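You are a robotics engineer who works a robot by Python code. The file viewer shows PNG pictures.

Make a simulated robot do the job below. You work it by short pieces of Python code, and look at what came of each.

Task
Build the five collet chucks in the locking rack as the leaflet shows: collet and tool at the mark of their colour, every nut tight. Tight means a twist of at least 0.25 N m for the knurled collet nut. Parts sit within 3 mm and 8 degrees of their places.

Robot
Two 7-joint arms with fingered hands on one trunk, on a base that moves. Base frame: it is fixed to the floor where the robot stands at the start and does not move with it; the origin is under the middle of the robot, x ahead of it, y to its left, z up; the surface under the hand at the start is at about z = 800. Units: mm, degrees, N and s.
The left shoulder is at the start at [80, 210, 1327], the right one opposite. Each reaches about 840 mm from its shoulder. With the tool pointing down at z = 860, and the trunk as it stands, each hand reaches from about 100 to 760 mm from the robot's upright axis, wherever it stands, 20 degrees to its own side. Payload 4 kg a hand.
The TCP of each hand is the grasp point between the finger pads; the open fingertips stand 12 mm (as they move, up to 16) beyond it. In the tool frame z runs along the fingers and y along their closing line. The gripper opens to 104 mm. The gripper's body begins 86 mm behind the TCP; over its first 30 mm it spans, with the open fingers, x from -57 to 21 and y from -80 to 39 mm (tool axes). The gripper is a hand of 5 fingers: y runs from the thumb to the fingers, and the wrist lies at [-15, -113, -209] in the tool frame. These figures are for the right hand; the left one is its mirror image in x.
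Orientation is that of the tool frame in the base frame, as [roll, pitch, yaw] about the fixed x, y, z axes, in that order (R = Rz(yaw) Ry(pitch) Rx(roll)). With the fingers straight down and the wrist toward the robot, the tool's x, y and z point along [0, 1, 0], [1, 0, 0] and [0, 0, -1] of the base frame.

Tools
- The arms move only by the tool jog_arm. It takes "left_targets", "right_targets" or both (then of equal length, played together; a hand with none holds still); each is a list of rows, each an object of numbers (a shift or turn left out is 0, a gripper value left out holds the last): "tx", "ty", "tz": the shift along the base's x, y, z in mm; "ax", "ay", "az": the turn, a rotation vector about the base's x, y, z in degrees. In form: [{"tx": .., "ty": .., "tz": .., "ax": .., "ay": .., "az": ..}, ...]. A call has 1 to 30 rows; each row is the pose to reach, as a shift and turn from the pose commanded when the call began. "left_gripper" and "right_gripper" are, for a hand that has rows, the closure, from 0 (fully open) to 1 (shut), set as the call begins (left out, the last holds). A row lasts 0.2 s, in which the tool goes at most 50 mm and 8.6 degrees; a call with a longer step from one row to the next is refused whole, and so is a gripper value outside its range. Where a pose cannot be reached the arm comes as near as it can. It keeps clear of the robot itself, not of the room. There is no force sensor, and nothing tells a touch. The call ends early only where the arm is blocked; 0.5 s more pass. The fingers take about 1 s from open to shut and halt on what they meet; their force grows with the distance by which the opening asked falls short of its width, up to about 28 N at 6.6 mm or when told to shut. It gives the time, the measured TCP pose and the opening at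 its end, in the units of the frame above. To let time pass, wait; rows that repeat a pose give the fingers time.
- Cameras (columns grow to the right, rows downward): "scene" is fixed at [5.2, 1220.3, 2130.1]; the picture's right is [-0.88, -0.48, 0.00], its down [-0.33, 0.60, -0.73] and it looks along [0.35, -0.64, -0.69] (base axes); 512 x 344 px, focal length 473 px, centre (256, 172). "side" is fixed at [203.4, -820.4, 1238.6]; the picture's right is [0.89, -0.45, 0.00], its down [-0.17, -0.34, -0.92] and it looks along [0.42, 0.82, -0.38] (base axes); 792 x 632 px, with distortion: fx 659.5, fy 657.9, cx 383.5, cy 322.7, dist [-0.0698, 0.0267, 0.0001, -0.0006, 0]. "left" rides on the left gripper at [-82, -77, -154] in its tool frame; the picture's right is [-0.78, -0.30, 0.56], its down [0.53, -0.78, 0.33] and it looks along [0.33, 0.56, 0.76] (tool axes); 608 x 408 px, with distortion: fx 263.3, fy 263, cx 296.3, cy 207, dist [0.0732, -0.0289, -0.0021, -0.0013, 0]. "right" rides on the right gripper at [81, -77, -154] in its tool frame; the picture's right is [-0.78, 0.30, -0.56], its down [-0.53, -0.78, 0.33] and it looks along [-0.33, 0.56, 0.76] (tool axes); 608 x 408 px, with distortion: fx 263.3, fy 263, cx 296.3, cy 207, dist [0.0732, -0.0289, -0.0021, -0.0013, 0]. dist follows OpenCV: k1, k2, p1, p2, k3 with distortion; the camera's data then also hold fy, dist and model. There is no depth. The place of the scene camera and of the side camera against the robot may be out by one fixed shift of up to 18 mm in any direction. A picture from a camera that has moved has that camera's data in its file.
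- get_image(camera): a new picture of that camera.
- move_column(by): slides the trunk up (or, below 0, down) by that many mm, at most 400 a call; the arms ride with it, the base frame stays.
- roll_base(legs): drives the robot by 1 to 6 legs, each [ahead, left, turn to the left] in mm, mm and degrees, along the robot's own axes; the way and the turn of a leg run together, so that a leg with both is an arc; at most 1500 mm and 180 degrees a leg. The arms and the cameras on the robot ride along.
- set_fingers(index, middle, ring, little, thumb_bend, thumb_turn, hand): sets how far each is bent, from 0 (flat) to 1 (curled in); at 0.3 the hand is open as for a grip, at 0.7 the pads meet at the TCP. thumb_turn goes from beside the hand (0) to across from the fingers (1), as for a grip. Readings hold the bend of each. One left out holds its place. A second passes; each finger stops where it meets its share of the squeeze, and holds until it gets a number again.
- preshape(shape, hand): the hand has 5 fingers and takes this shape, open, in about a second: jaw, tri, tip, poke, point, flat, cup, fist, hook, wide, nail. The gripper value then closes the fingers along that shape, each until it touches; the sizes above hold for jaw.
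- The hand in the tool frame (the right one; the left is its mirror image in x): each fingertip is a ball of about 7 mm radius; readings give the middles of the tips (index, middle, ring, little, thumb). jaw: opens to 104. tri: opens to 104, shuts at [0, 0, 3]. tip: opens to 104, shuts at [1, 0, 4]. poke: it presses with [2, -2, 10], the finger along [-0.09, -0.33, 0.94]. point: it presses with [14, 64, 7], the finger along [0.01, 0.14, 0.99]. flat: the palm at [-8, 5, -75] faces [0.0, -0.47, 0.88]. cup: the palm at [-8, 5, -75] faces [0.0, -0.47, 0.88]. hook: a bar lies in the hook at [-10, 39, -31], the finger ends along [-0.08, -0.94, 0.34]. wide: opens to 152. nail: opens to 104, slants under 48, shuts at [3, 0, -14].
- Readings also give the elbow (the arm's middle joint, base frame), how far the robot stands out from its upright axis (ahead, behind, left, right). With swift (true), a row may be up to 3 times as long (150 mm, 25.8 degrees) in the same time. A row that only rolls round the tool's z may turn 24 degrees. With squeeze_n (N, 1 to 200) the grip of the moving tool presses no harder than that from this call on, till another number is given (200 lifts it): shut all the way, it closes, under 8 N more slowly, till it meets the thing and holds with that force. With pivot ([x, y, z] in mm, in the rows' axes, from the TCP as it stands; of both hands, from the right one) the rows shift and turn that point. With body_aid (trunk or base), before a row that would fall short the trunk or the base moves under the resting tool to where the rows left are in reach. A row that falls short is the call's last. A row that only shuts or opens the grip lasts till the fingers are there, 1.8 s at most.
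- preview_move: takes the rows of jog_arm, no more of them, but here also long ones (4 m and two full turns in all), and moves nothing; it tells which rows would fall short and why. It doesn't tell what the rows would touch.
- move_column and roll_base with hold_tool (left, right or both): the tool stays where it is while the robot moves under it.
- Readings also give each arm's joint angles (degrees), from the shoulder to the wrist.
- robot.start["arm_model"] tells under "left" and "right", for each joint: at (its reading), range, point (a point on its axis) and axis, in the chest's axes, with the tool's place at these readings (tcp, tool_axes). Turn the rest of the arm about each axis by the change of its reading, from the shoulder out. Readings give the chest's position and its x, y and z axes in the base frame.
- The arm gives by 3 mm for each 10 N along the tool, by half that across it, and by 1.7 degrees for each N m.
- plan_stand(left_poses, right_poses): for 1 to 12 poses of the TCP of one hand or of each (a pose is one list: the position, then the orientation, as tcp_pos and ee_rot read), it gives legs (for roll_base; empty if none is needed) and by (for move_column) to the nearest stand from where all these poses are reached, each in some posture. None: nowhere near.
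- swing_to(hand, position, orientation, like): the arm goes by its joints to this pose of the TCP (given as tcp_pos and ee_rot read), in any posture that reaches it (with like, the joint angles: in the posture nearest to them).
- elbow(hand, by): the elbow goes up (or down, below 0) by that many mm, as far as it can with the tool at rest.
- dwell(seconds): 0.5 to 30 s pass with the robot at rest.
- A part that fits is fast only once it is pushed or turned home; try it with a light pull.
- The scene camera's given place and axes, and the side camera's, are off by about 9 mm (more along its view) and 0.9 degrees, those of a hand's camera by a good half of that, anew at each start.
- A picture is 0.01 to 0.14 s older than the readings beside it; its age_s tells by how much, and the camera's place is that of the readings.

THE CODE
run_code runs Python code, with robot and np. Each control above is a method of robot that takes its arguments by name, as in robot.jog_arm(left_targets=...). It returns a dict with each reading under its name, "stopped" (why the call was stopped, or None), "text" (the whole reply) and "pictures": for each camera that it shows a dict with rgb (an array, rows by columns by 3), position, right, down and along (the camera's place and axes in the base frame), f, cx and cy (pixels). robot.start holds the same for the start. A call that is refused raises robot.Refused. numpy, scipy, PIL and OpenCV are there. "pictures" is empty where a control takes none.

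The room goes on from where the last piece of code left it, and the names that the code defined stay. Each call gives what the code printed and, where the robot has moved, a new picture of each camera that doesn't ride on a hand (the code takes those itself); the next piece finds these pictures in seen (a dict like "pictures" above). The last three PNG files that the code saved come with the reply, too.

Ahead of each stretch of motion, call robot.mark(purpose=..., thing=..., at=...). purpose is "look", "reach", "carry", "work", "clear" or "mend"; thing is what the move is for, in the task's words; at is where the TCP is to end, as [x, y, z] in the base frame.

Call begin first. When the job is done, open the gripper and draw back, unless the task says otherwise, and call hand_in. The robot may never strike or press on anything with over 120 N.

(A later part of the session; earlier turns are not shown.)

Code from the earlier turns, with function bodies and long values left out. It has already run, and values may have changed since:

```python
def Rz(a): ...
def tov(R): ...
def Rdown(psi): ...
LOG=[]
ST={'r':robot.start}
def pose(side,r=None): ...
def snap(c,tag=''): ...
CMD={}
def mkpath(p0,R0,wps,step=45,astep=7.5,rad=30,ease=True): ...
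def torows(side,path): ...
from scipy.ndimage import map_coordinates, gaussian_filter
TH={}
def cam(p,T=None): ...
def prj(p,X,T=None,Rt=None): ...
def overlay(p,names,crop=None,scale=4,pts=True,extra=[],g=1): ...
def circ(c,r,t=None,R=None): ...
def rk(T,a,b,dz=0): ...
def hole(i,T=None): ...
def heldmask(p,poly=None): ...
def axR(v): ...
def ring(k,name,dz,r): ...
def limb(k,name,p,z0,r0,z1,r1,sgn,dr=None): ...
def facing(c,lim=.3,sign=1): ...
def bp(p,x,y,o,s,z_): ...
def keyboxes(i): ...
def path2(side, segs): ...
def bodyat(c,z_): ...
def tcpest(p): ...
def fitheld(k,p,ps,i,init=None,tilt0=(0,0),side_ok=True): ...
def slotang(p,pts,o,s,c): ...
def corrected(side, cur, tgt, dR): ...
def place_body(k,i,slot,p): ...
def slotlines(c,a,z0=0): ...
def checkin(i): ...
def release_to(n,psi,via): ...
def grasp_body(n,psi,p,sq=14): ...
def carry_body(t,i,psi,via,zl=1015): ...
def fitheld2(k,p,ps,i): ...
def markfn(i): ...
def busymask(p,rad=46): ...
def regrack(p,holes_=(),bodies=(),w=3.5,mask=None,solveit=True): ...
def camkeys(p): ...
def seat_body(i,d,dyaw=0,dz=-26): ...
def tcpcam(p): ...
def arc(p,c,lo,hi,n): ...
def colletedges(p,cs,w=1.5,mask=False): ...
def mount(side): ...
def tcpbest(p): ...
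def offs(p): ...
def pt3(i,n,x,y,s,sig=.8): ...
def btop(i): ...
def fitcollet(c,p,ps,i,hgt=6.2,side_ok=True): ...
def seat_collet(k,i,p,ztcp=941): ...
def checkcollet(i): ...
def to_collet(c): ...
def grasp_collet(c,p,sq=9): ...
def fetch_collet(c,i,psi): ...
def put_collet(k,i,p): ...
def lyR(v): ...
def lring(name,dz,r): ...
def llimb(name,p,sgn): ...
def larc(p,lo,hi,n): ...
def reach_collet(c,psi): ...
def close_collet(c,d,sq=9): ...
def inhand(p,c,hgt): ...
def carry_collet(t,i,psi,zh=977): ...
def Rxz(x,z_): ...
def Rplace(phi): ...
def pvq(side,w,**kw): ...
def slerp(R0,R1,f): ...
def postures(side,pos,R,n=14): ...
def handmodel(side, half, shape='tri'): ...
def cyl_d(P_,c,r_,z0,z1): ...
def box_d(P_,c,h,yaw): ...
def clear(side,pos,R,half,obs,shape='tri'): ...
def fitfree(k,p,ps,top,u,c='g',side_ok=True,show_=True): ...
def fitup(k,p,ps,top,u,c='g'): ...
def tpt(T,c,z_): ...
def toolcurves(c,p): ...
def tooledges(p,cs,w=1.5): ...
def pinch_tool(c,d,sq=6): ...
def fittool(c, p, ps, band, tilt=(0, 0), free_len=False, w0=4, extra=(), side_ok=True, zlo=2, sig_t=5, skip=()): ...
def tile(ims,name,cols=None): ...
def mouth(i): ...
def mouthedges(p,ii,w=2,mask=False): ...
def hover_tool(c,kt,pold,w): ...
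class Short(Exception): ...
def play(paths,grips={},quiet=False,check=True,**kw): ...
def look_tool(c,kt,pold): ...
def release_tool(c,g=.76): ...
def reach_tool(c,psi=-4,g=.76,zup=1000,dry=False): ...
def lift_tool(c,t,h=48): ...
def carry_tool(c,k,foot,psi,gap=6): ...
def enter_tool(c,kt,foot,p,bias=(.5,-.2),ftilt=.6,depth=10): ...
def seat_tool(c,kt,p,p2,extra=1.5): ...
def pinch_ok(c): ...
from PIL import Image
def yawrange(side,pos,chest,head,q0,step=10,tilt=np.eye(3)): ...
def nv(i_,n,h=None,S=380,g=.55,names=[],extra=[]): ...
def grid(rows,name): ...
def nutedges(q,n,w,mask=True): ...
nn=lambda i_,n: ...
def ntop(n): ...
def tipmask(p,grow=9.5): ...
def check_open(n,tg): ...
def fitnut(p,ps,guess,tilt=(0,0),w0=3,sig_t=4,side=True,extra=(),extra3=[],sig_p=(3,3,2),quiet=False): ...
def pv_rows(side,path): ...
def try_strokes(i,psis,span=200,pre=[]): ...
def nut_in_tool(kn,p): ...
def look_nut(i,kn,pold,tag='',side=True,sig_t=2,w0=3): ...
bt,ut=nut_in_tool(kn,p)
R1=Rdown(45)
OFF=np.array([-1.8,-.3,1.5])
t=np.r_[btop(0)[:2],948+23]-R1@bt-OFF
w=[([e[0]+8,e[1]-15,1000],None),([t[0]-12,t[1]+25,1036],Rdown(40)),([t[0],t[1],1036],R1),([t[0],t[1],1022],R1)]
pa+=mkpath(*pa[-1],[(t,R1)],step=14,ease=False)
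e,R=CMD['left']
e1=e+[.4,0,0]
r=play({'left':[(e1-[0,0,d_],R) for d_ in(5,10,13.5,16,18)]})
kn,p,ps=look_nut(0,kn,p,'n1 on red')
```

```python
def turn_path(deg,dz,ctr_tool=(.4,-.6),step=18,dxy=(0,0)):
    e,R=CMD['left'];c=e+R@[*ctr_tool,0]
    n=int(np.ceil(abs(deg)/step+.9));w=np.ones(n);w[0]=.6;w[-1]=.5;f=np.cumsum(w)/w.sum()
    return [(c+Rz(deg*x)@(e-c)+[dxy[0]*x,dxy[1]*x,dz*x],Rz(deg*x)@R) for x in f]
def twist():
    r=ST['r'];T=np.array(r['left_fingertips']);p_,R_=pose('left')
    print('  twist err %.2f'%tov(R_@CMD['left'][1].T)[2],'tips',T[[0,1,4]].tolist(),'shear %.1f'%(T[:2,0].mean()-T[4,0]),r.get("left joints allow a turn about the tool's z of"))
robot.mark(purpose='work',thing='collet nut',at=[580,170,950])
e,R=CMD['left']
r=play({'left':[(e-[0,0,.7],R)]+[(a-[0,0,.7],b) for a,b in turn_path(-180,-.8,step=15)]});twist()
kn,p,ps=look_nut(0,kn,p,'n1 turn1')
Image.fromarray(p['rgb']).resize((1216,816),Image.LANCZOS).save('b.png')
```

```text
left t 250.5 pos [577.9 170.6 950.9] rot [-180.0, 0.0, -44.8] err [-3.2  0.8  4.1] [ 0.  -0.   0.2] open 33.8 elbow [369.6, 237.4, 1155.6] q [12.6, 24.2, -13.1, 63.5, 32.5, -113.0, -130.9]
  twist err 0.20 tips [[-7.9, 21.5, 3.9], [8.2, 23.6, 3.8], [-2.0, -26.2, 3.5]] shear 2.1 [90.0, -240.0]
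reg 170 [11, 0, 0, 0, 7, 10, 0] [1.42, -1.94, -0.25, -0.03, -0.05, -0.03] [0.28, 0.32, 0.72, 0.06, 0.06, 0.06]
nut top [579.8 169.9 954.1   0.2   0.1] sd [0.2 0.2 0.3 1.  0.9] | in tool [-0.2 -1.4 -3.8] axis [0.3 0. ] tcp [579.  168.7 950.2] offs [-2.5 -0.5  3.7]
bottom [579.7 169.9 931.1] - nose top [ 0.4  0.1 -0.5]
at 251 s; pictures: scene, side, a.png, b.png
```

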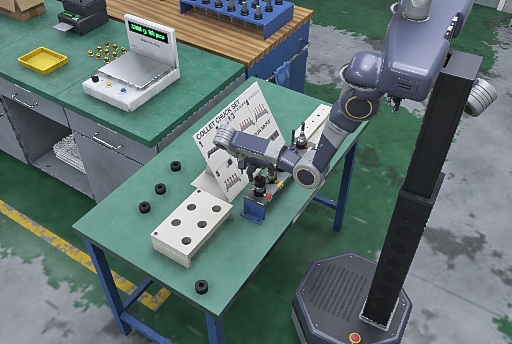

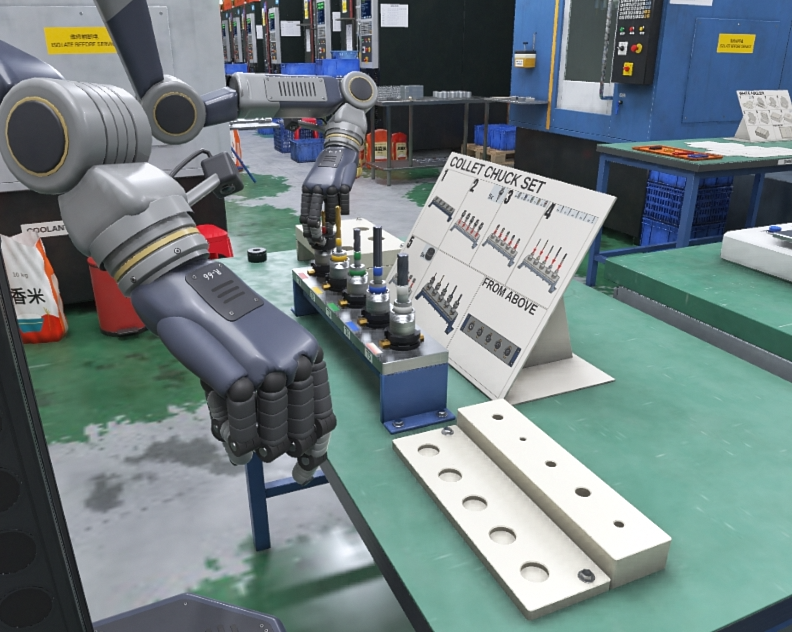

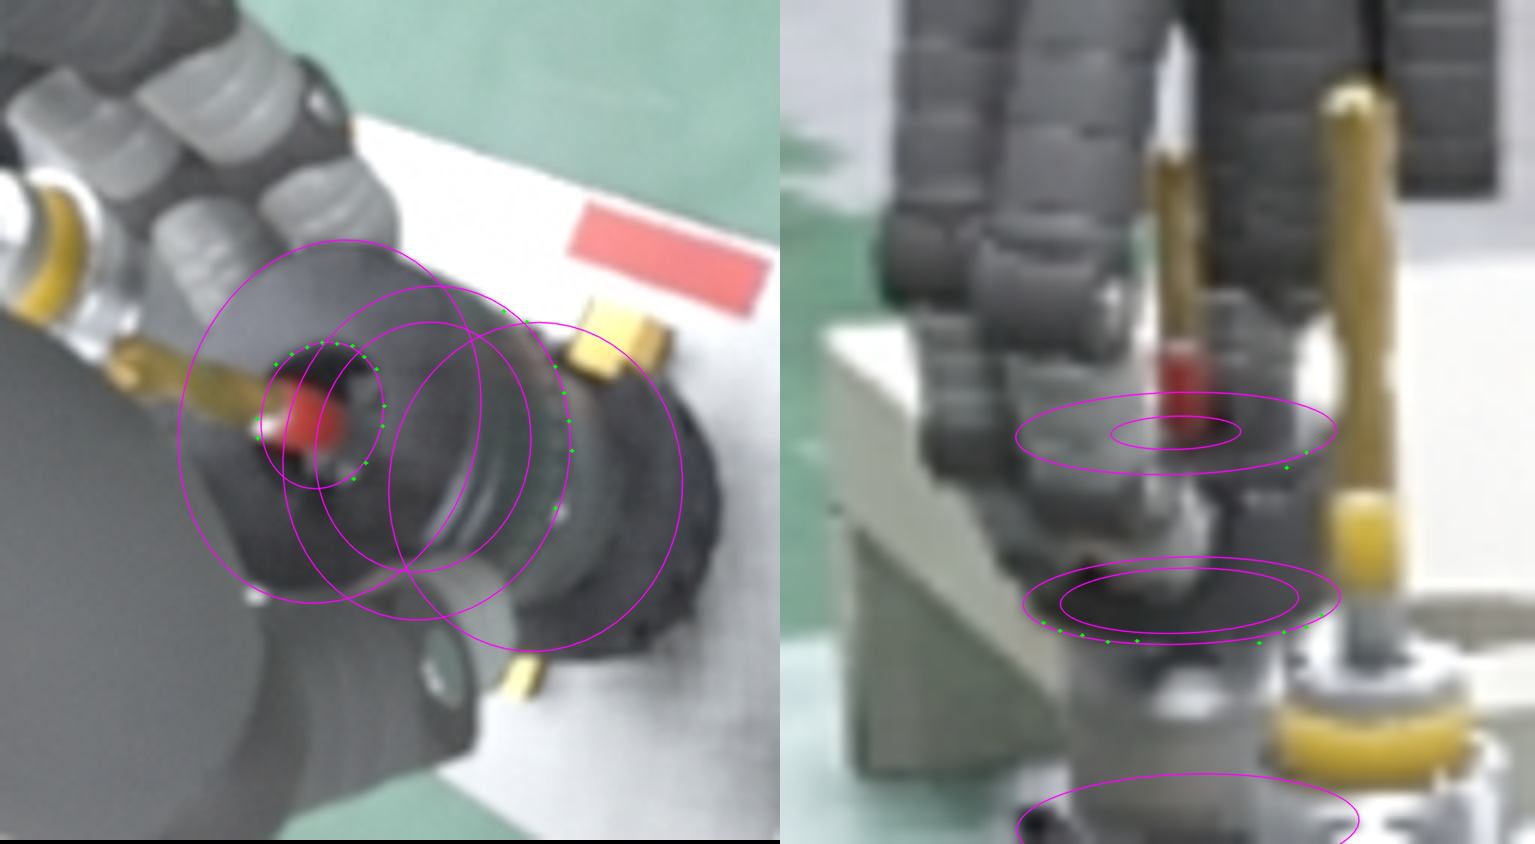

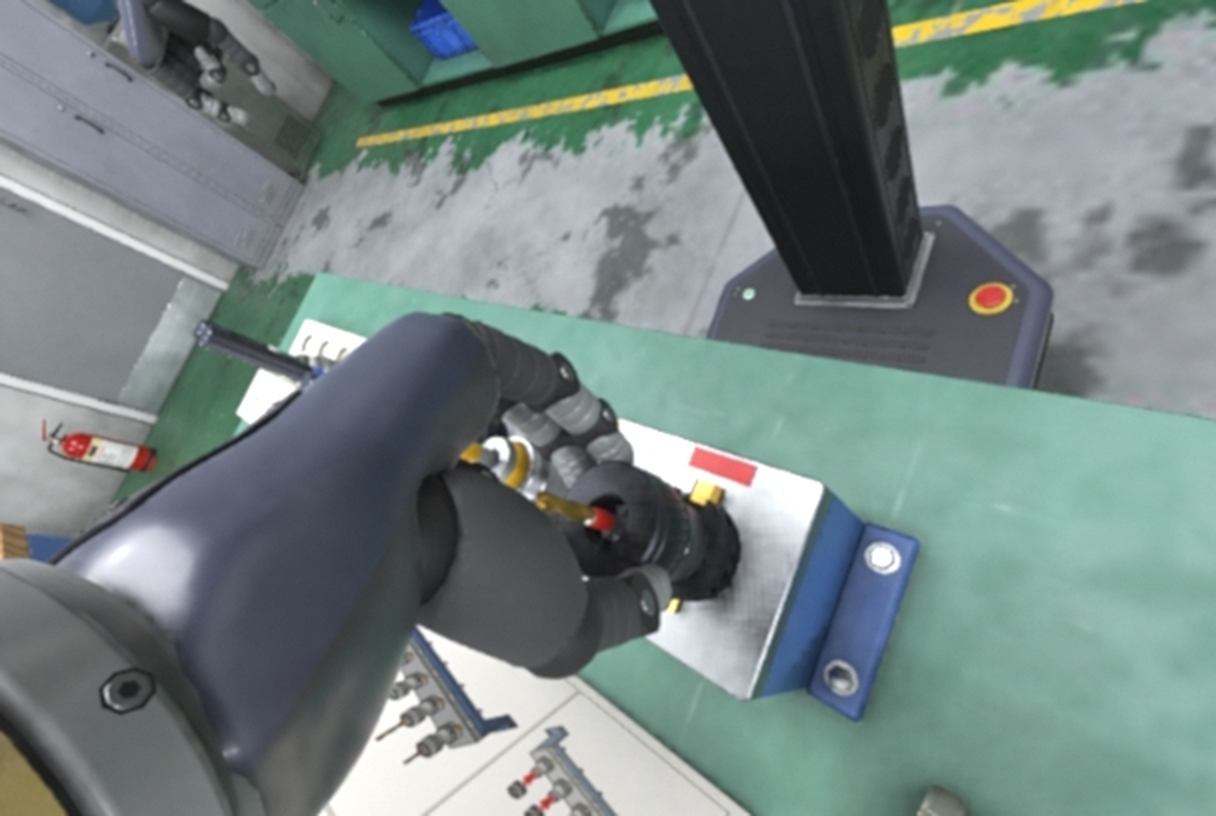

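```python
def sidecrop(q,i,h=22,S=18,g=.8,zc=930,extra=[]):
    a=prj(q,np.array([[*btop(i)[:2],zc]]))[0];return overlay(q,[],(int(a[0])-h//1,int(a[1])-h,int(a[0])+h,int(a[1])+h),S,g=g,extra=extra)
def colprof(q,i,dx,z0=915,z1=945):
    c=btop(i);C_=cam(q)[1];v=(C_-c)[:2];v/=np.linalg.norm(v);u=np.array([-v[1],v[0]])
    zz=np.arange(z0,z1,.5);xy=c[:2]+u*dx+v*np.sqrt(20.6**2-dx**2)
    a=prj(q,np.c_[np.tile(xy,(len(zz),1)),zz]);return zz,map_coordinates(q['rgb'].astype(float).mean(2),[a[:,1],a[:,0]],order=3)
tile([sidecrop(LOG[j],0,h=17) for j in(165,169,171)],'a.png')
for dx in(-18,-12,-6,6,12):
    for j in(169,171):
        zz,I=colprof(LOG[j],0,dx,926,937);print(dx,j,I.round().astype(int).tolist())
```

```text
-18 169 [138, 138, 137, 137, 137, 138, 139, 140, 139, 135, 126, 114, 100, 83, 66, 52, 42, 37, 35, 33, 33, 33]
-18 171 [129, 129, 128, 127, 126, 126, 126, 124, 121, 115, 105, 92, 78, 63, 49, 38, 31, 28, 28, 30, 33, 36]
-12 169 [82, 82, 82, 82, 82, 80, 77, 73, 69, 65, 61, 57, 51, 43, 34, 26, 22, 21, 21, 22, 22, 23]
-12 171 [79, 78, 77, 75, 73, 71, 69, 67, 64, 60, 54, 48, 40, 33, 26, 21, 18, 18, 19, 20, 21, 21]
-6 169 [55, 53, 53, 52, 50, 47, 44, 43, 43, 45, 45, 44, 41, 38, 33, 29, 25, 23, 22, 23, 23, 22]
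-6 171 [44, 41, 39, 38, 36, 36, 37, 39, 43, 46, 45, 40, 32, 24, 20, 19, 20, 20, 21, 20, 19, 18]
6 169 [77, 70, 65, 59, 53, 49, 45, 44, 45, 46, 49, 50, 51, 49, 44, 39, 36, 34, 34, 35, 36, 36]
6 171 [81, 76, 72, 68, 63, 59, 56, 55, 55, 54, 52, 49, 45, 42, 39, 37, 35, 34, 34, 35, 35, 35]
12 169 [207, 195, 182, 170, 157, 146, 136, 128, 121, 114, 107, 98, 87, 76, 65, 56, 49, 45, 43, 43, 44, 45]
12 171 [208, 195, 181, 167, 155, 144, 135, 125, 114, 103, 90, 76, 63, 51, 43, 40, 40, 42, 42, 43, 43, 43]
at 251 s; pictures: a.png
```

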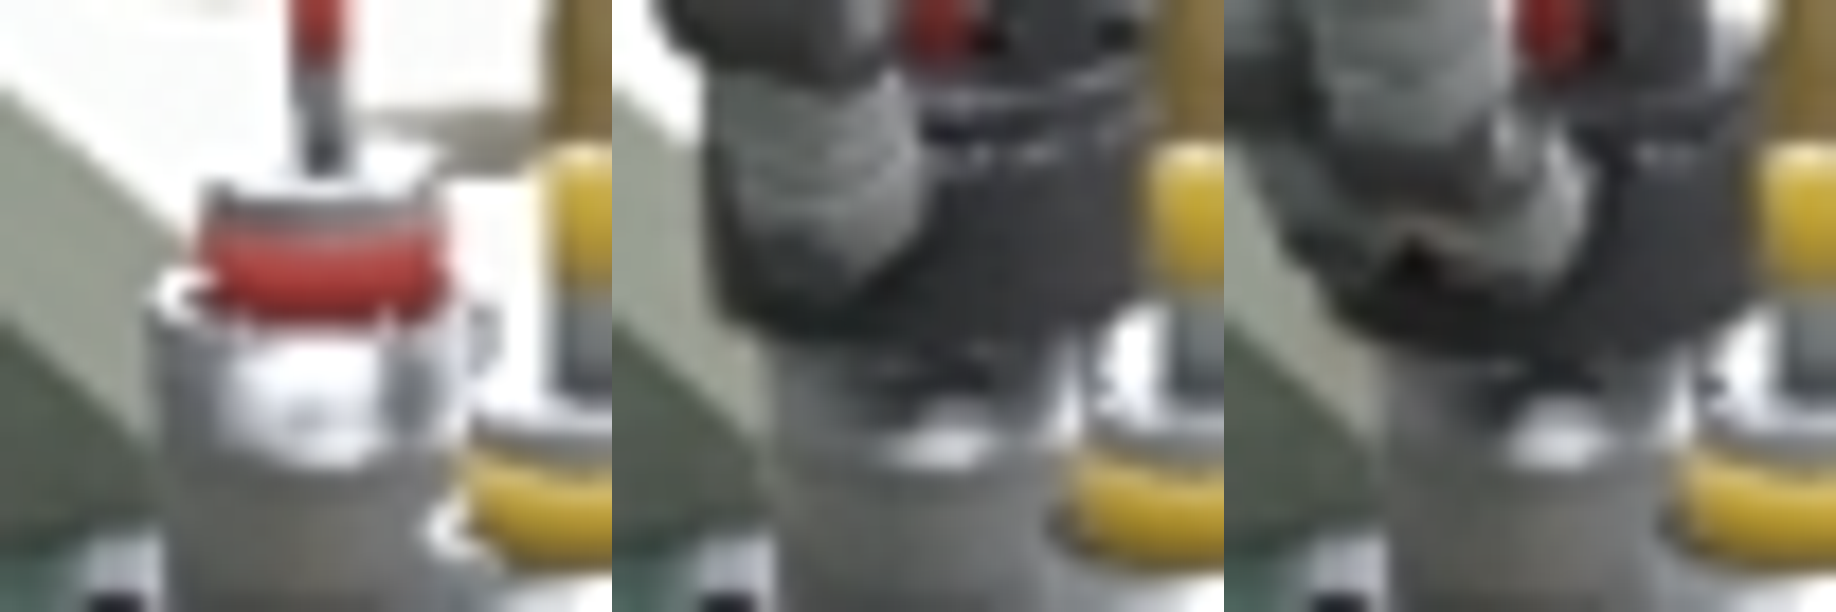

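```python
def psi_now():
    R=CMD['left'][1];return np.degrees(np.arctan2(R[1,1],R[0,1]))
AX={i:(btop(i)[:2]*.6+mouth(i)[:2]*.4) for i in range(5)}
CT=np.array([.3,-.6,0])
def yaw_rows(c0,c1,psi0,psi1,step):
    deg=psi1-psi0;n=int(np.ceil(abs(deg)/step+.9));w=np.ones(n);w[0]=.6;w[-1]=.5;f=np.cumsum(w)/w.sum()
    return [(c0+(c1-c0)*x-Rdown(psi0+deg*x)@CT,Rdown(psi0+deg*x)) for x in f]
PS={'psi':-135.}
def back(i,psi1,ztop,off=(-1.7,.2,2.),below=4.5,g=.48):
    e,R=CMD['left'];c0=e+R@CT;c1=np.r_[AX[i],ztop-below]-off
    r=play({'left':[(e,R)]+yaw_rows(c0,c1,PS['psi'],psi1,23)},{'left':g});PS['psi']=psi1;return r
def screw(psi1,sq=14,dxy=(.4,0),step=20,pitch=1.5,push=0):
    e,R=CMD['left'];c0=e+R@CT;c1=c0+[*dxy,(psi1-PS['psi'])/360*pitch-push]
    r=play({'left':[(e,R)]+yaw_rows(c0,c1,PS['psi'],psi1,step)},{'left':1.},squeeze_n=sq);PS['psi']=psi1;twist();return r
print(psi_now())
r=back(0,65,954.0)
p=snap('left','regrip open');ps=snap('side');regrack(p,w=3.5,mask=busymask(p,50))
kn=fitnut(p,ps,[*AX[0],954],sig_t=1,sig_p=(1,1,1.5));print(r['left_fingertips'])
```

```text
-135.0
left t 254.1 pos [580.9 168.9 948.9] rot [179.7, 0.1, 155.1] err [-1.  -1.4  1.4] [ 0.2 -0.2  0.1] open 53.6 elbow [218.7, 112.0, 1157.3] q [74.7, -20.1, -83.2, 89.0, -56.5, -77.9, 79.4]
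reg 172 [0, 5, 0, 0, 0, 0, 0] [0.02, -0.0, -0.01, -0.0, -0.0, -0.0] [0.38, 0.8, 0.76, 0.06, 0.06, 0.06]
nut top [580.1 170.2 954.   -0.    0.1] sd [0.1 0.3 0.3 0.6 0.5] | in tool [ 0.5  0.3 -5.3] axis [-0.2  0.4] tcp [580.4 169.8 948.7] offs [-1.4 -0.8  1.3]
[[-8.1, 34.2, 4.0], [9.0, 33.9, 3.8], [24.6, -7.8, -55.6], [36.4, -8.0, -62.8], [0.3, -34.6, 2.3]]
at 254 s; pictures: scene, side, a.png
```

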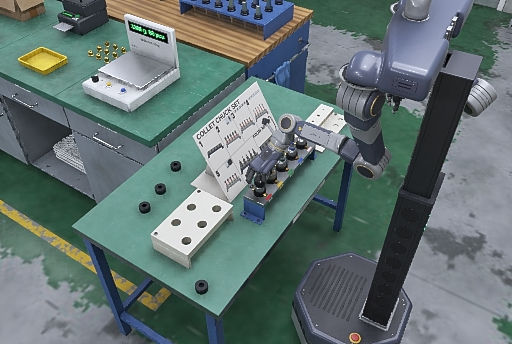

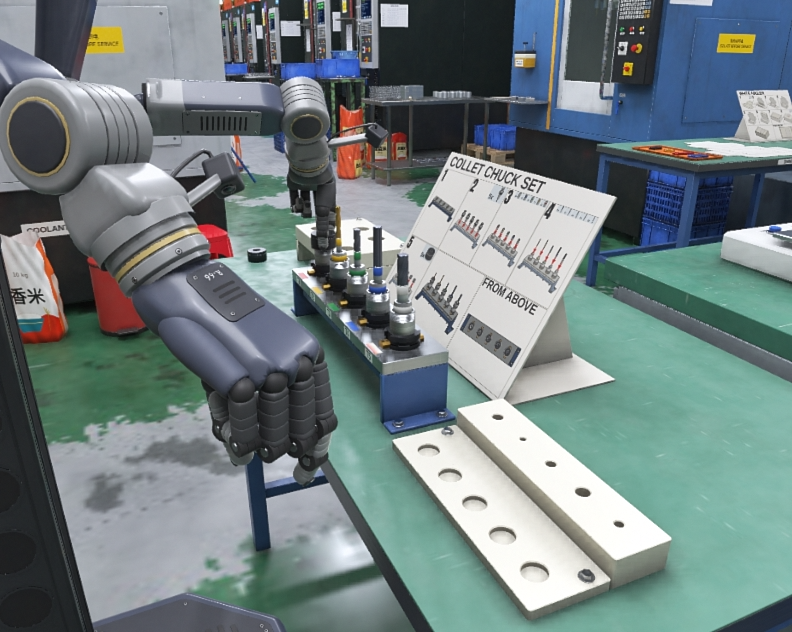

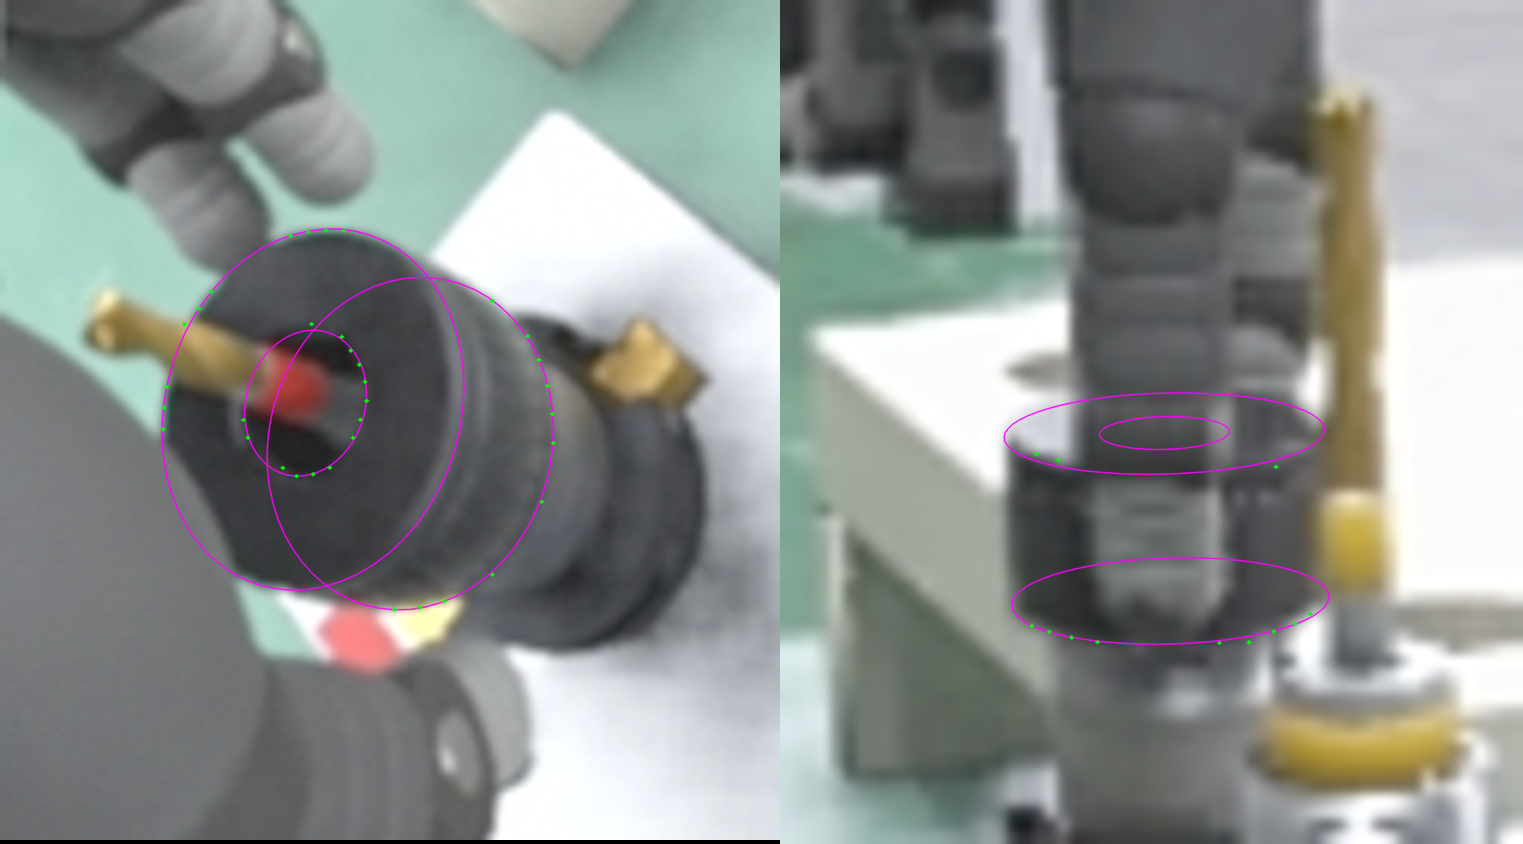

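```python
def nut_height(i,z0,tag='',show=True):
    # side camera only: height of a level nut on the chuck's axis
    p=snap('left',tag);ps=snap('side');regrack(p,w=3.5,mask=busymask(p,50),solveit=False)
    k=fitnut(p,ps,[*AX[i],z0],sig_t=.6,sig_p=(.6,.6,1.5),w0=2.5)
    return k,p,ps
r=screw(-150,push=.5)
kn,p,ps=nut_height(0,953.1,'turn2')
for dx in(-18,-12,12):
    for j in(171,ps['id']):
        zz,I=colprof(LOG[j],0,dx,924,935);print(dx,j,I.round().astype(int).tolist())
```

```text
Traceback (most recent call last):
  File "code136", line 6, in <module>
    r=screw(-150,push=.5)
  File "code135", line 14, in screw
    r=play({'left':[(e,R)]+yaw_rows(c0,c1,PS['psi'],psi1,step)},{'left':1.},squeeze_n=sq);PS['psi']=psi1;twist();return r
  File "code89", line 10, in play
    if 'fall short' in tx: raise Short(tx[:400])
                           ^^^^^^^^^^^^^^^^^^^^^
Short: left hand would fall short: row 11, 12, 13 (row 11: joint 7 at its end (1 is at the shoulder); short by 1.0 mm and 34.0 degrees; another posture of the arm reaches the last pose; with body_aid the robot looks for a place from which the rows are in reach)
left fingertips at the last pose, as now bent (base frame): [[545.0, 159.0, 944.0], [554.0, 145.0, 943.0], [597.0, 151.0, 1003.0], [604.0, 142.0,
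at 254 s; pictures: scene, side
```

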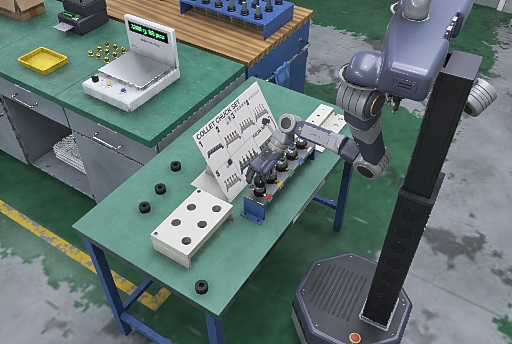

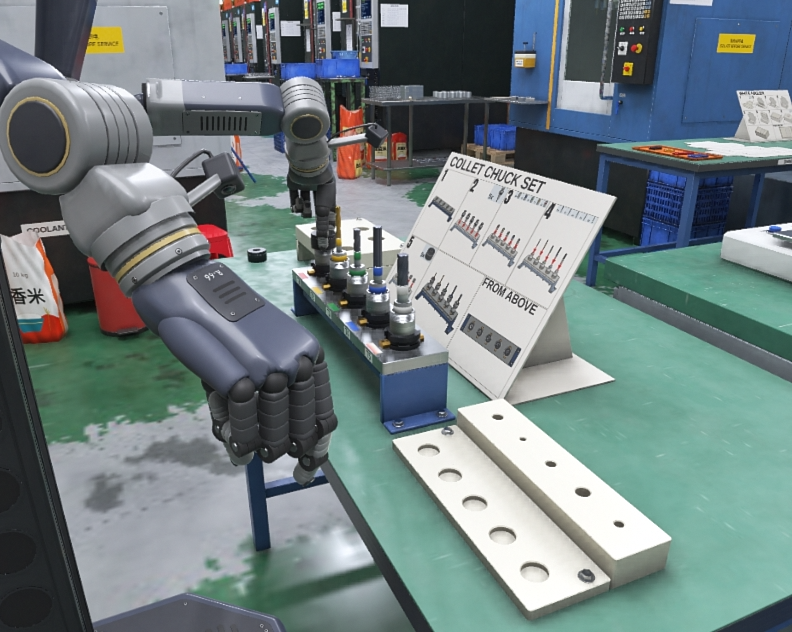

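```python
e,R=CMD['left'];c0=e+R@CT
for step in(23,20,15,12):
    for psi1 in(-150,-135,-120,-105):
        pa=yaw_rows(c0,c0,PS['psi'],psi1,step)
        a=pv_rows('left',pa)[:95]
        pb=pa+yaw_rows(c0,c0,psi1,60,23)
        print(step,psi1,a,'|',pv_rows('left',pb)[:80] if len(pb)<=30 else '-')
print(ST['r'].get("left joints allow a turn about the tool's z of"))
print(robot.preview_move(left_targets=torows('left',yaw_rows(c0,c0,PS['psi'],-105,20))).keys())
```

```text
23 -150 left hand would fall short: row 9, 10, 11 (row 9: joint 7 at its end (1 is at the shoulder); sh | left hand would fall short: row 9, 10, 11, 12, 13, 14 (row 9: joint 7 at its end
23 -135 left hand would fall short: row 9, 10 (row 9: joint 7 at its end (1 is at the shoulder); short  | left hand would fall short: row 9, 10, 11, 12, 13 (row 9: joint 7 at its end (1 
23 -120 left hand would fall short: row 9 (row 9: joint 7 at its end (1 is at the shoulder); short by 0 | left hand would fall short: row 9, 10 (row 9: joint 7 at its end (1 is at the sh
23 -105 every row is in reach | every row is in reach
20 -150 left hand would fall short: row 10, 11, 12 (row 10: joint 7 at its end (1 is at the shoulder);  | left hand would fall short: row 10, 11, 12, 13, 14, 15 (row 10: joint 7 at its e
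20 -135 left hand would fall short: row 10, 11 (row 10: joint 7 at its end (1 is at the shoulder); shor | left hand would fall short: row 10, 11, 12, 13 (row 10: joint 7 at its end (1 is
20 -120 left hand would fall short: row 11 (row 11: joint 7 at its end (1 is at the shoulder); short by | left hand would fall short: row 11, 12 (row 11: joint 7 at its end (1 is at the 
20 -105 every row is in reach | every row is in reach
15 -150 left hand would fall short: row 14, 15, 16 (row 14: joint 7 at its end (1 is at the shoulder);  | left hand would fall short: row 14, 15, 16, 17, 18, 19 (row 14: joint 7 at its e
15 -135 left hand would fall short: row 14, 15 (row 14: joint 7 at its end (1 is at the shoulder); shor | left hand would fall short: row 14, 15, 16, 17 (row 14: joint 7 at its end (1 is
15 -120 left hand would fall short: row 14 (row 14: joint 7 at its end (1 is at the shoulder); short by | left hand would fall short: row 14, 15 (row 14: joint 7 at its end (1 is at the 
15 -105 every row is in reach | every row is in reach
12 -150 left hand would fall short: row 16, 17, 18, 19 (row 16: joint 7 at its end (1 is at the shoulde | left hand would fall short: row 16, 17, 18, 19, 20, 21, 22 (row 16: joint 7 at i
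12 -135 left hand would fall short: row 16, 17, 18 (row 16: joint 7 at its end (1 is at the shoulder);  | left hand would fall short: row 16, 17, 18, 19, 20, 21 (row 16: joint 7 at its e
12 -120 left hand would fall short: row 17 (row 17: joint 7 at its end (1 is at the shoulder); short by | left hand would fall short: row 17, 18 (row 17: joint 7 at its end (1 is at the 
12 -105 every row is in reach | every row is in reach
[290.0, -40.0]
dict_keys(['stopped', 'text', 'every row is in reach', 'left fingertips at the last pose, as now bent (base frame)', 'pictures'])
at 254 s; pictures: scene, side
```

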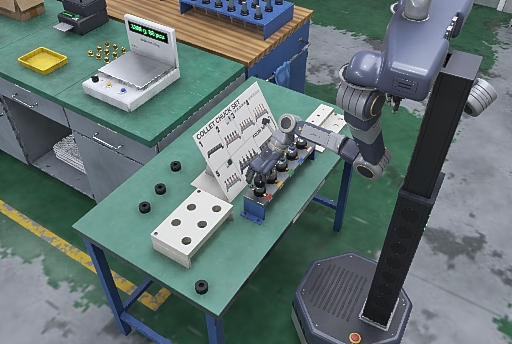

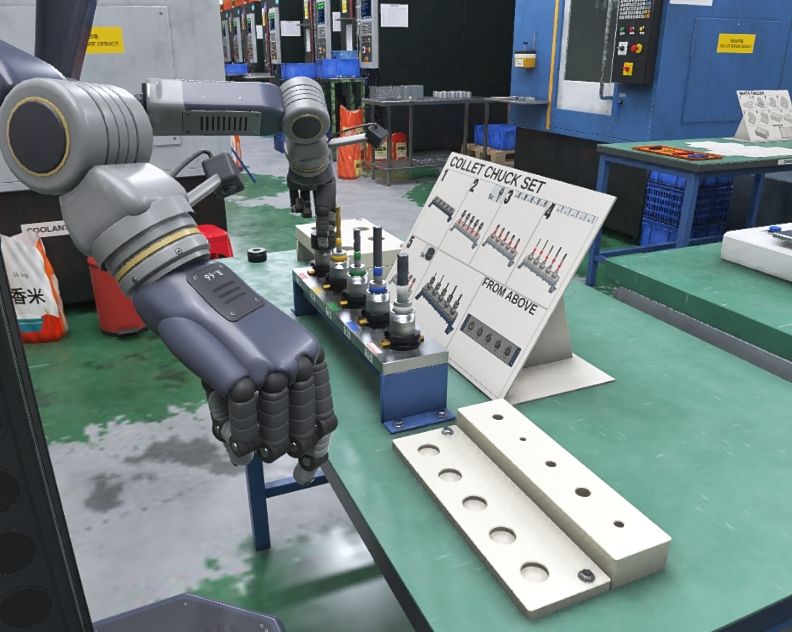

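```python
def nut_height(i,z0,tag='',show=True):
    p=snap('left',tag);ps=snap('side');regrack(p,w=3.5,mask=busymask(p,50),solveit=False)
    k=fitnut(p,ps,[*AX[i],z0],sig_t=.6,sig_p=(.6,.6,1.5),w0=2.5)
    return k,p,ps
r=screw(-105,push=.5)
kn,p,ps=nut_height(0,953.2,'turn2')
for dx in(-18,-12,12):
    for j in(171,ps['id']):
        zz,I=colprof(LOG[j],0,dx,924,935);print(dx,j,I.round().astype(int).tolist())
```

```text
left t 257.7 pos [580.8 168.7 947.9] rot [179.8, -0.2, -14.9] err [-0.6 -0.7  1.6] [-0.2 -0.1  0.1] open 33.5 elbow [323.5, 241.1, 1144.6] q [23.9, 16.2, -18.0, 73.5, 40.1, -101.9, -108.4]
  twist err 0.10 tips [[-8.9, 23.4, 4.8], [8.8, 22.5, 4.4], [-0.4, -26.1, 2.9]] shear 0.4 [120.0, -210.0]
nut top [579.7 169.4 953.3   0.2  -0.1] sd [0.2 0.2 0.3 0.5 0.5] | in tool [-1.6 -1.4 -6.4] axis [0.1 0.4] tcp [580.9 167.7 946.9] offs [-0.5 -1.3  1. ]
-18 171 [109, 117, 123, 127, 129, 129, 128, 127, 126, 126, 126, 124, 121, 115, 105, 92, 78, 63, 49, 38, 31, 28]
-18 175 [106, 113, 119, 123, 124, 124, 125, 126, 127, 127, 127, 124, 117, 106, 90, 73, 58, 46, 38, 33, 31, 31]
-12 171 [72, 74, 77, 78, 79, 78, 77, 75, 73, 71, 69, 67, 64, 60, 54, 48, 40, 33, 26, 21, 18, 18]
-12 175 [70, 72, 74, 75, 75, 74, 72, 70, 67, 64, 62, 60, 57, 51, 42, 32, 25, 21, 20, 20, 20, 19]
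12 171 [214, 223, 224, 218, 208, 195, 181, 167, 155, 144, 135, 125, 114, 103, 90, 76, 63, 51, 43, 40, 40, 42]
12 175 [177, 170, 157, 143, 131, 126, 127, 132, 135, 135, 130, 121, 107, 90, 72, 56, 43, 36, 36, 42, 50, 54]
at 258 s; pictures: scene, side, a.png
```

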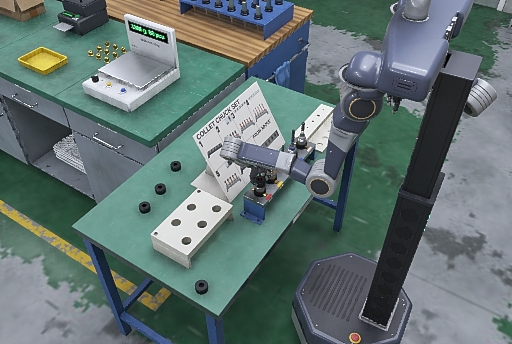

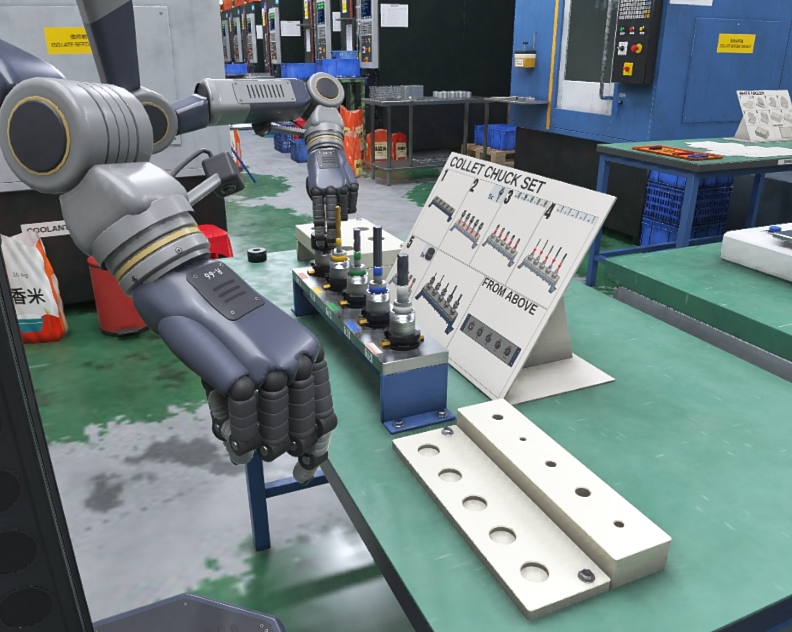

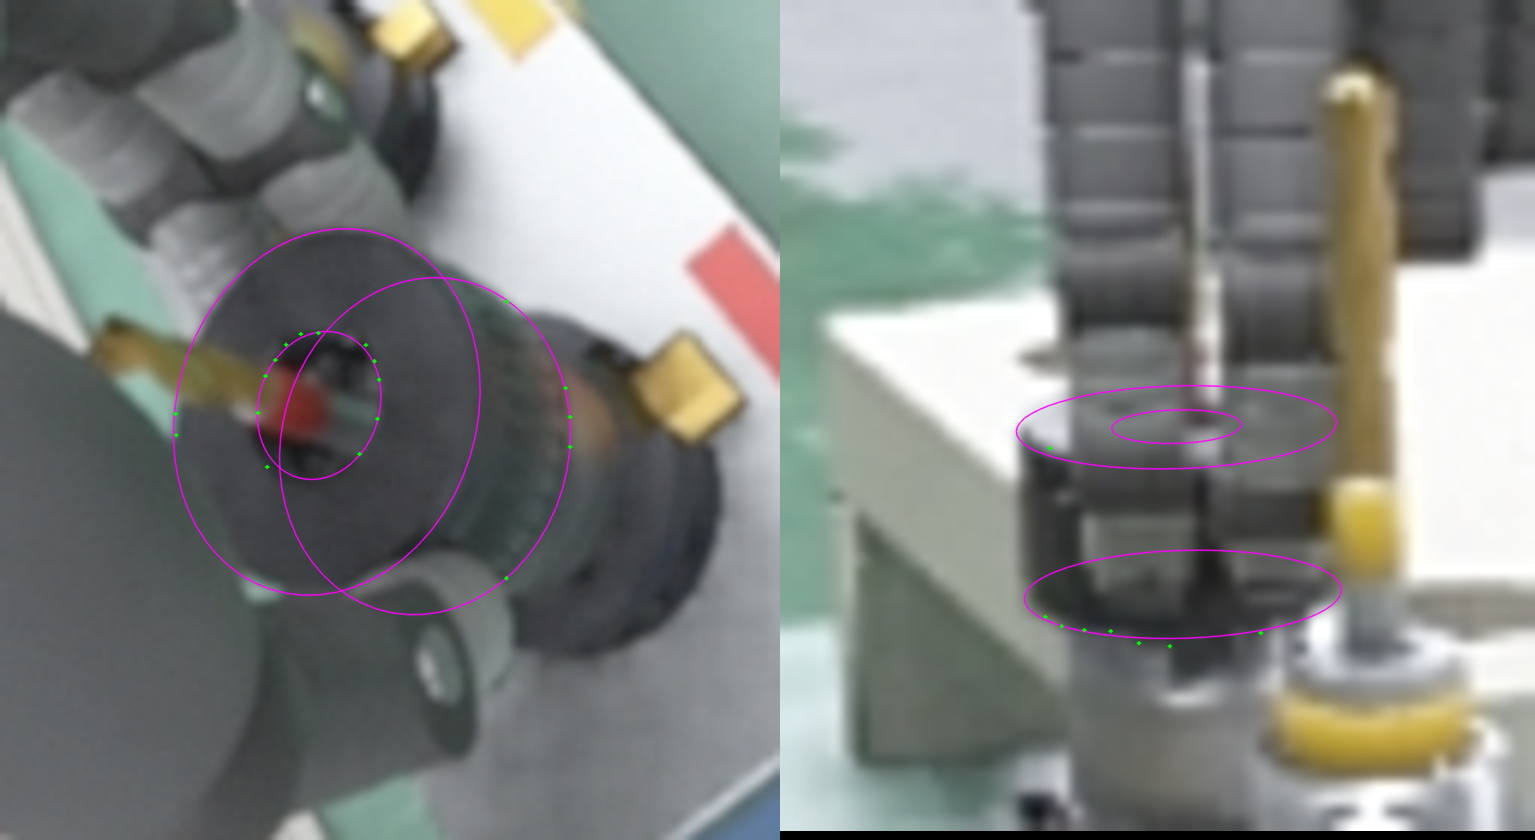

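```python
def ok_rows(path): return 'fall short' not in robot.preview_move(left_targets=torows('left',path))['text']
def plan_cycle(his=(75,65,55,45,35),los=(-150,-140,-130,-120,-110,-100,-90)):
    e,R=CMD['left'];c0=e+R@CT;best=None
    for hi in his:
        pb=yaw_rows(c0,c0,PS['psi'],hi,23)
        if not ok_rows(yaw_rows(c0,c0,PS['psi'],hi+6,23)): continue
        for lo in los:
            if best and hi-lo<=best[0]-best[1]: break
            if ok_rows(pb+yaw_rows(c0,c0,hi,lo-6,20)): best=(hi,lo);break
    return best
def max_lo(los):
    e,R=CMD['left'];c0=e+R@CT
    for lo in los:
        if lo<PS['psi']-20 and ok_rows(yaw_rows(c0,c0,PS['psi'],lo-5,20)) and ok_rows([(e,R)]+yaw_rows(c0,c0,PS['psi'],lo,20)): return lo
HZ={0:[(0,954.7),(180,954.05),(350,953.3)]}
def cycle(i,sq=14,below=4.5,hi=None,los=(-150,-140,-130,-120,-110,-100,-90,-80,-70,-60),off=(-1.2,-.4,1.5),his=(75,65,55,45,35),span=None):
    tot,zt=HZ[i][-1]
    if hi is None: hi=plan_cycle(his,los)[0]
    back(i,hi,zt,off=off,below=below)
    lo=max_lo(los if span is None else [hi-span]);screw(lo,sq=sq,push=.3)
    k,p,ps=nut_height(i,zt-(hi-lo)/240);HZ[i].append((tot+hi-lo,round(TH[k][2],2)));print('==> stroke',hi,lo,'height',HZ[i][-1],'sank %.2f of %.2f'%(zt-TH[k][2],(hi-lo)/240))
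    return k,p,ps
print(plan_cycle())
for n_ in range(2):
    kn,p,ps=cycle(0)
```

```text
(65, -150)
left t 261.2 pos [579.5 169.1 948.8] rot [179.6, -0.1, 155.2] err [-1.9 -1.8  1.5] [ 0.4 -0.1  0.2] open 54.5 elbow [214.9, 73.8, 1175.0] q [77.6, -28.1, -77.8, 89.2, -63.8, -71.1, 75.3]
left t 264.8 pos [580.6 169.1 947.1] rot [-180.0, 0.1, -10.1] err [-0.3 -0.8  0.8] [ 0.   0.1 -0.1] open 33.7 elbow [318.2, 243.1, 1143.0] q [25.9, 14.6, -19.1, 75.5, 40.4, -99.9, -104.6]
  twist err -0.10 tips [[-8.5, 23.7, 3.9], [8.8, 22.9, 3.6], [0.3, -24.8, 2.3]] shear -0.1 [120.0, -200.0]
nut top [579.8 169.8 952.9   0.1   0.5] sd [0.2 0.2 0.3 0.5 0.5] | in tool [-1.4 -1.6 -5.5] axis [ 0.4 -0. ] tcp [580.9 168.  947.4] offs [-0.1 -1.6  1. ]
==> stroke 65 -100 height (515, np.float64(952.9)) sank 0.40 of 0.69
left t 268.3 pos [578.7 169.3 947.5] rot [179.6, 0.0, 155.0] err [-2.7 -1.6  0.6] [ 0.4 -0.2  0. ] open 53.7 elbow [216.0, 100.0, 1159.3] q [74.9, -22.3, -80.9, 89.1, -58.5, -75.7, 78.1]
left t 271.8 pos [580.7 169.6 947.6] rot [179.9, 0.1, -10.0] err [-0.2 -0.3  1.7] [-0.1  0.1  0. ] open 33.7 elbow [316.5, 237.5, 1138.4] q [24.0, 14.4, -16.5, 75.2, 39.7, -100.1, -105.3]
  twist err 0.00 tips [[-9.3, 23.5, 3.7], [8.4, 23.1, 3.1], [-0.5, -26.6, 3.0]] shear 0.0 [120.0, -200.0]
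nut top [579.4 170.  951.8   0.1   0.5] sd [0.2 0.2 0.3 0.5 0.5] | in tool [-1.4 -1.6 -5.5] axis [0.5 0.1] tcp [580.6 168.1 946.3] offs [-0.3 -1.3  0.8]
==> stroke 65 -100 height (680, np.float64(951.79)) sank 1.11 of 0.69
at 272 s; pictures: scene, side, a.png
```

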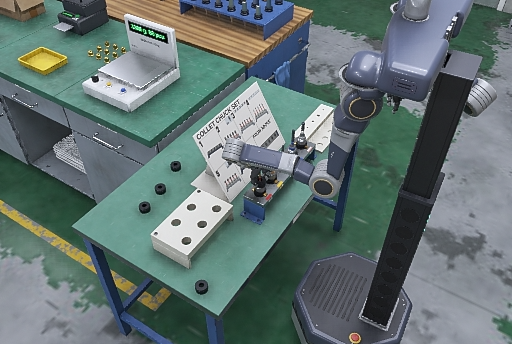

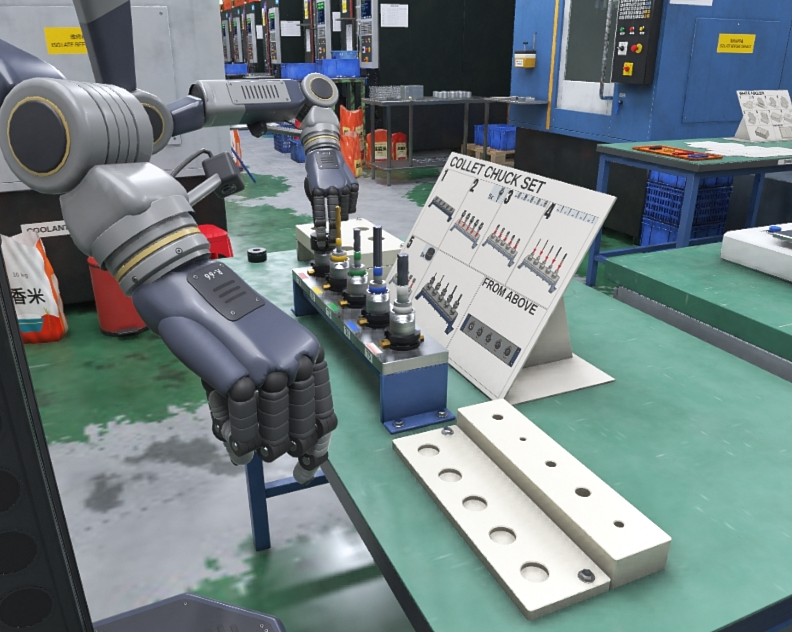

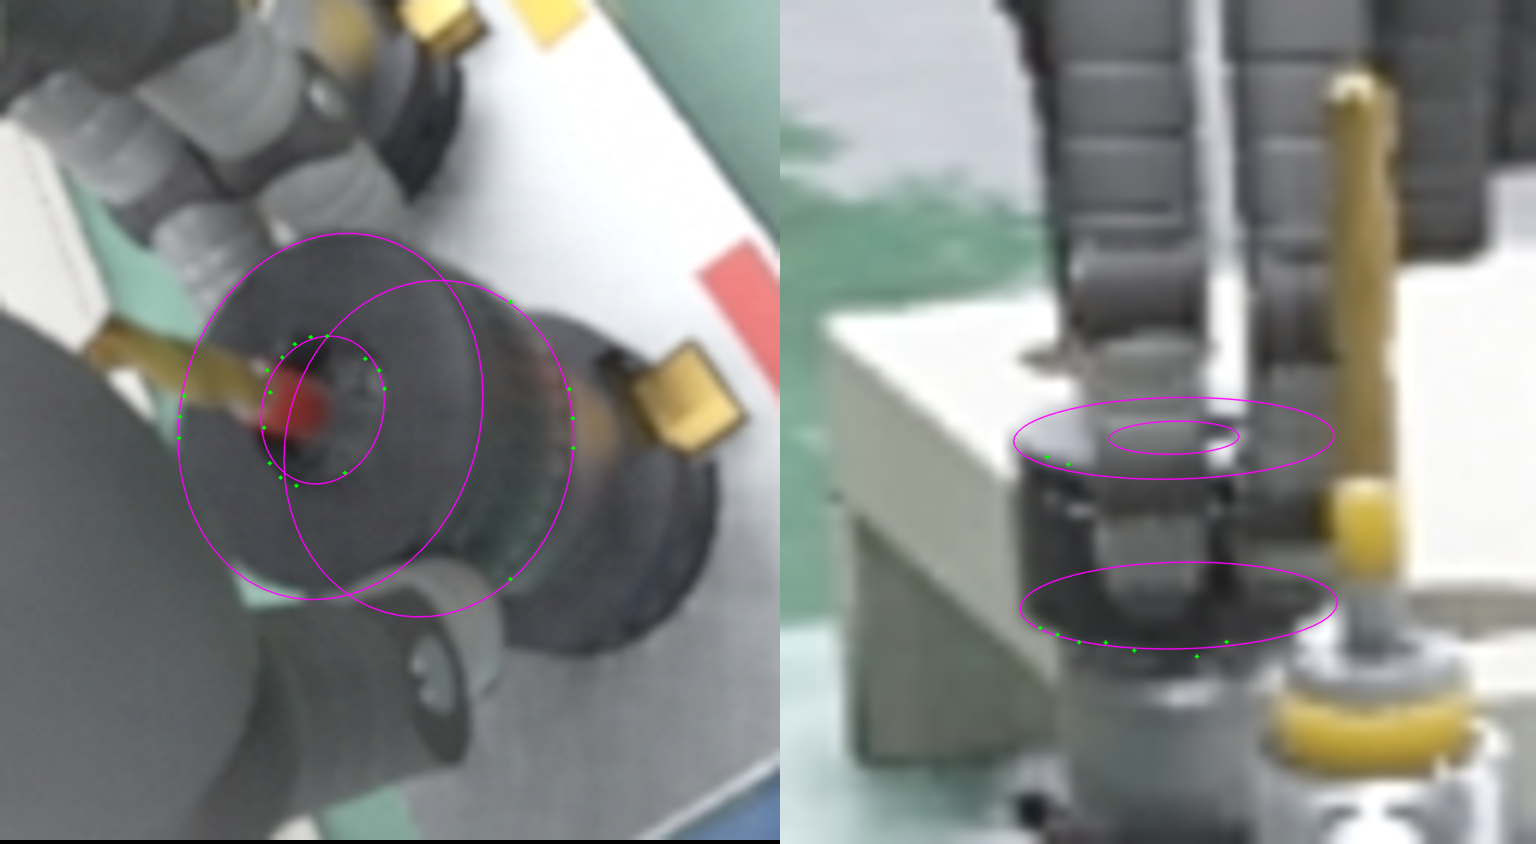

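```python
def screw_more(psi1,step=20,pitch=1.5,push=0,quiet=False):
    e,R=CMD['left'];c0=e+R@CT;c1=c0+[0,0,(psi1-PS['psi'])/360*pitch-push]
    r=play({'left':yaw_rows(c0,c1,PS['psi'],psi1,step)},quiet=quiet);PS['psi']=psi1
    if not quiet: twist()
    return r
LOS=(-165,-155,-145,-135,-125,-115,-105,-95,-85,-75,-60)
def cycle(i,hi=50,sq=14,below=4.5,los=LOS,off=(-1.4,-.8,1.2)):
    tot,zt=HZ[i][-1]
    back(i,hi,zt,off=off,below=below)
    lo=max_lo(los);screw(lo,sq=sq,push=.3)
    if lo>los[0]+25:
        lo2=max_lo(los)
        if lo2 is not None: screw_more(lo2);lo=lo2
    k,p,ps=nut_height(i,zt-(hi-lo)/240);HZ[i].append((tot+hi-lo,round(float(TH[k][2]),2)));print('==> stroke',hi,lo,'height',HZ[i][-1],'sank %.2f of %.2f'%(zt-TH[k][2],(hi-lo)/240))
    return k,p,ps
lo=max_lo(LOS);print(lo)
if lo: screw_more(lo);HZ[0].append((680-100-lo,951.85-(-100-lo)/240))
kn,p,ps=cycle(0,hi=50)
```

```text
-165
left t 273.1 pos [578.1 168.9 947.4] rot [179.8, 0.2, -75.3] err [-2.6 -1.7  1.8] [ 0.1  0.2 -0.3] open 33.7 elbow [402.5, 263.1, 1172.8] q [16.5, 32.0, -37.5, 56.3, 37.6, -115.4, -148.1]
  twist err -0.30 tips [[-9.3, 23.5, 3.7], [8.4, 23.1, 3.1], [-0.5, -26.6, 3.0]] shear 0.0 [60.0, -270.0]
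Traceback (most recent call last):
  File "code140", line 18, in <module>
    kn,p,ps=cycle(0,hi=50)
            ~~~~~^^^^^^^^^
  File "code140", line 9, in cycle
    back(i,hi,zt,off=off,below=below)
    ~~~~^^^^^^^^^^^^^^^^^^^^^^^^^^^^^
  File "code135", line 11, in back
    r=play({'left':[(e,R)]+yaw_rows(c0,c1,PS['psi'],psi1,23)},{'left':g});PS['psi']=psi1;return r
  File "code89", line 10, in play
    if 'fall short' in tx: raise Short(tx[:400])
                           ^^^^^^^^^^^^^^^^^^^^^
Short: left hand would fall short: row 10, 11, 12 (row 10: joint 7 at its end (1 is at the shoulder); short by 1.0 mm and 111.0 degrees; another posture of the arm reaches the last pose; with body_aid the robot looks for a place from which the rows are in reach)
left fingertips at the last pose, as now bent (base frame): [[601.0, 182.0, 943.0], [588.0, 193.0, 944.0], [557.0, 183.0, 1012.0], [548.0, 190.0
at 273 s; pictures: scene, side
```

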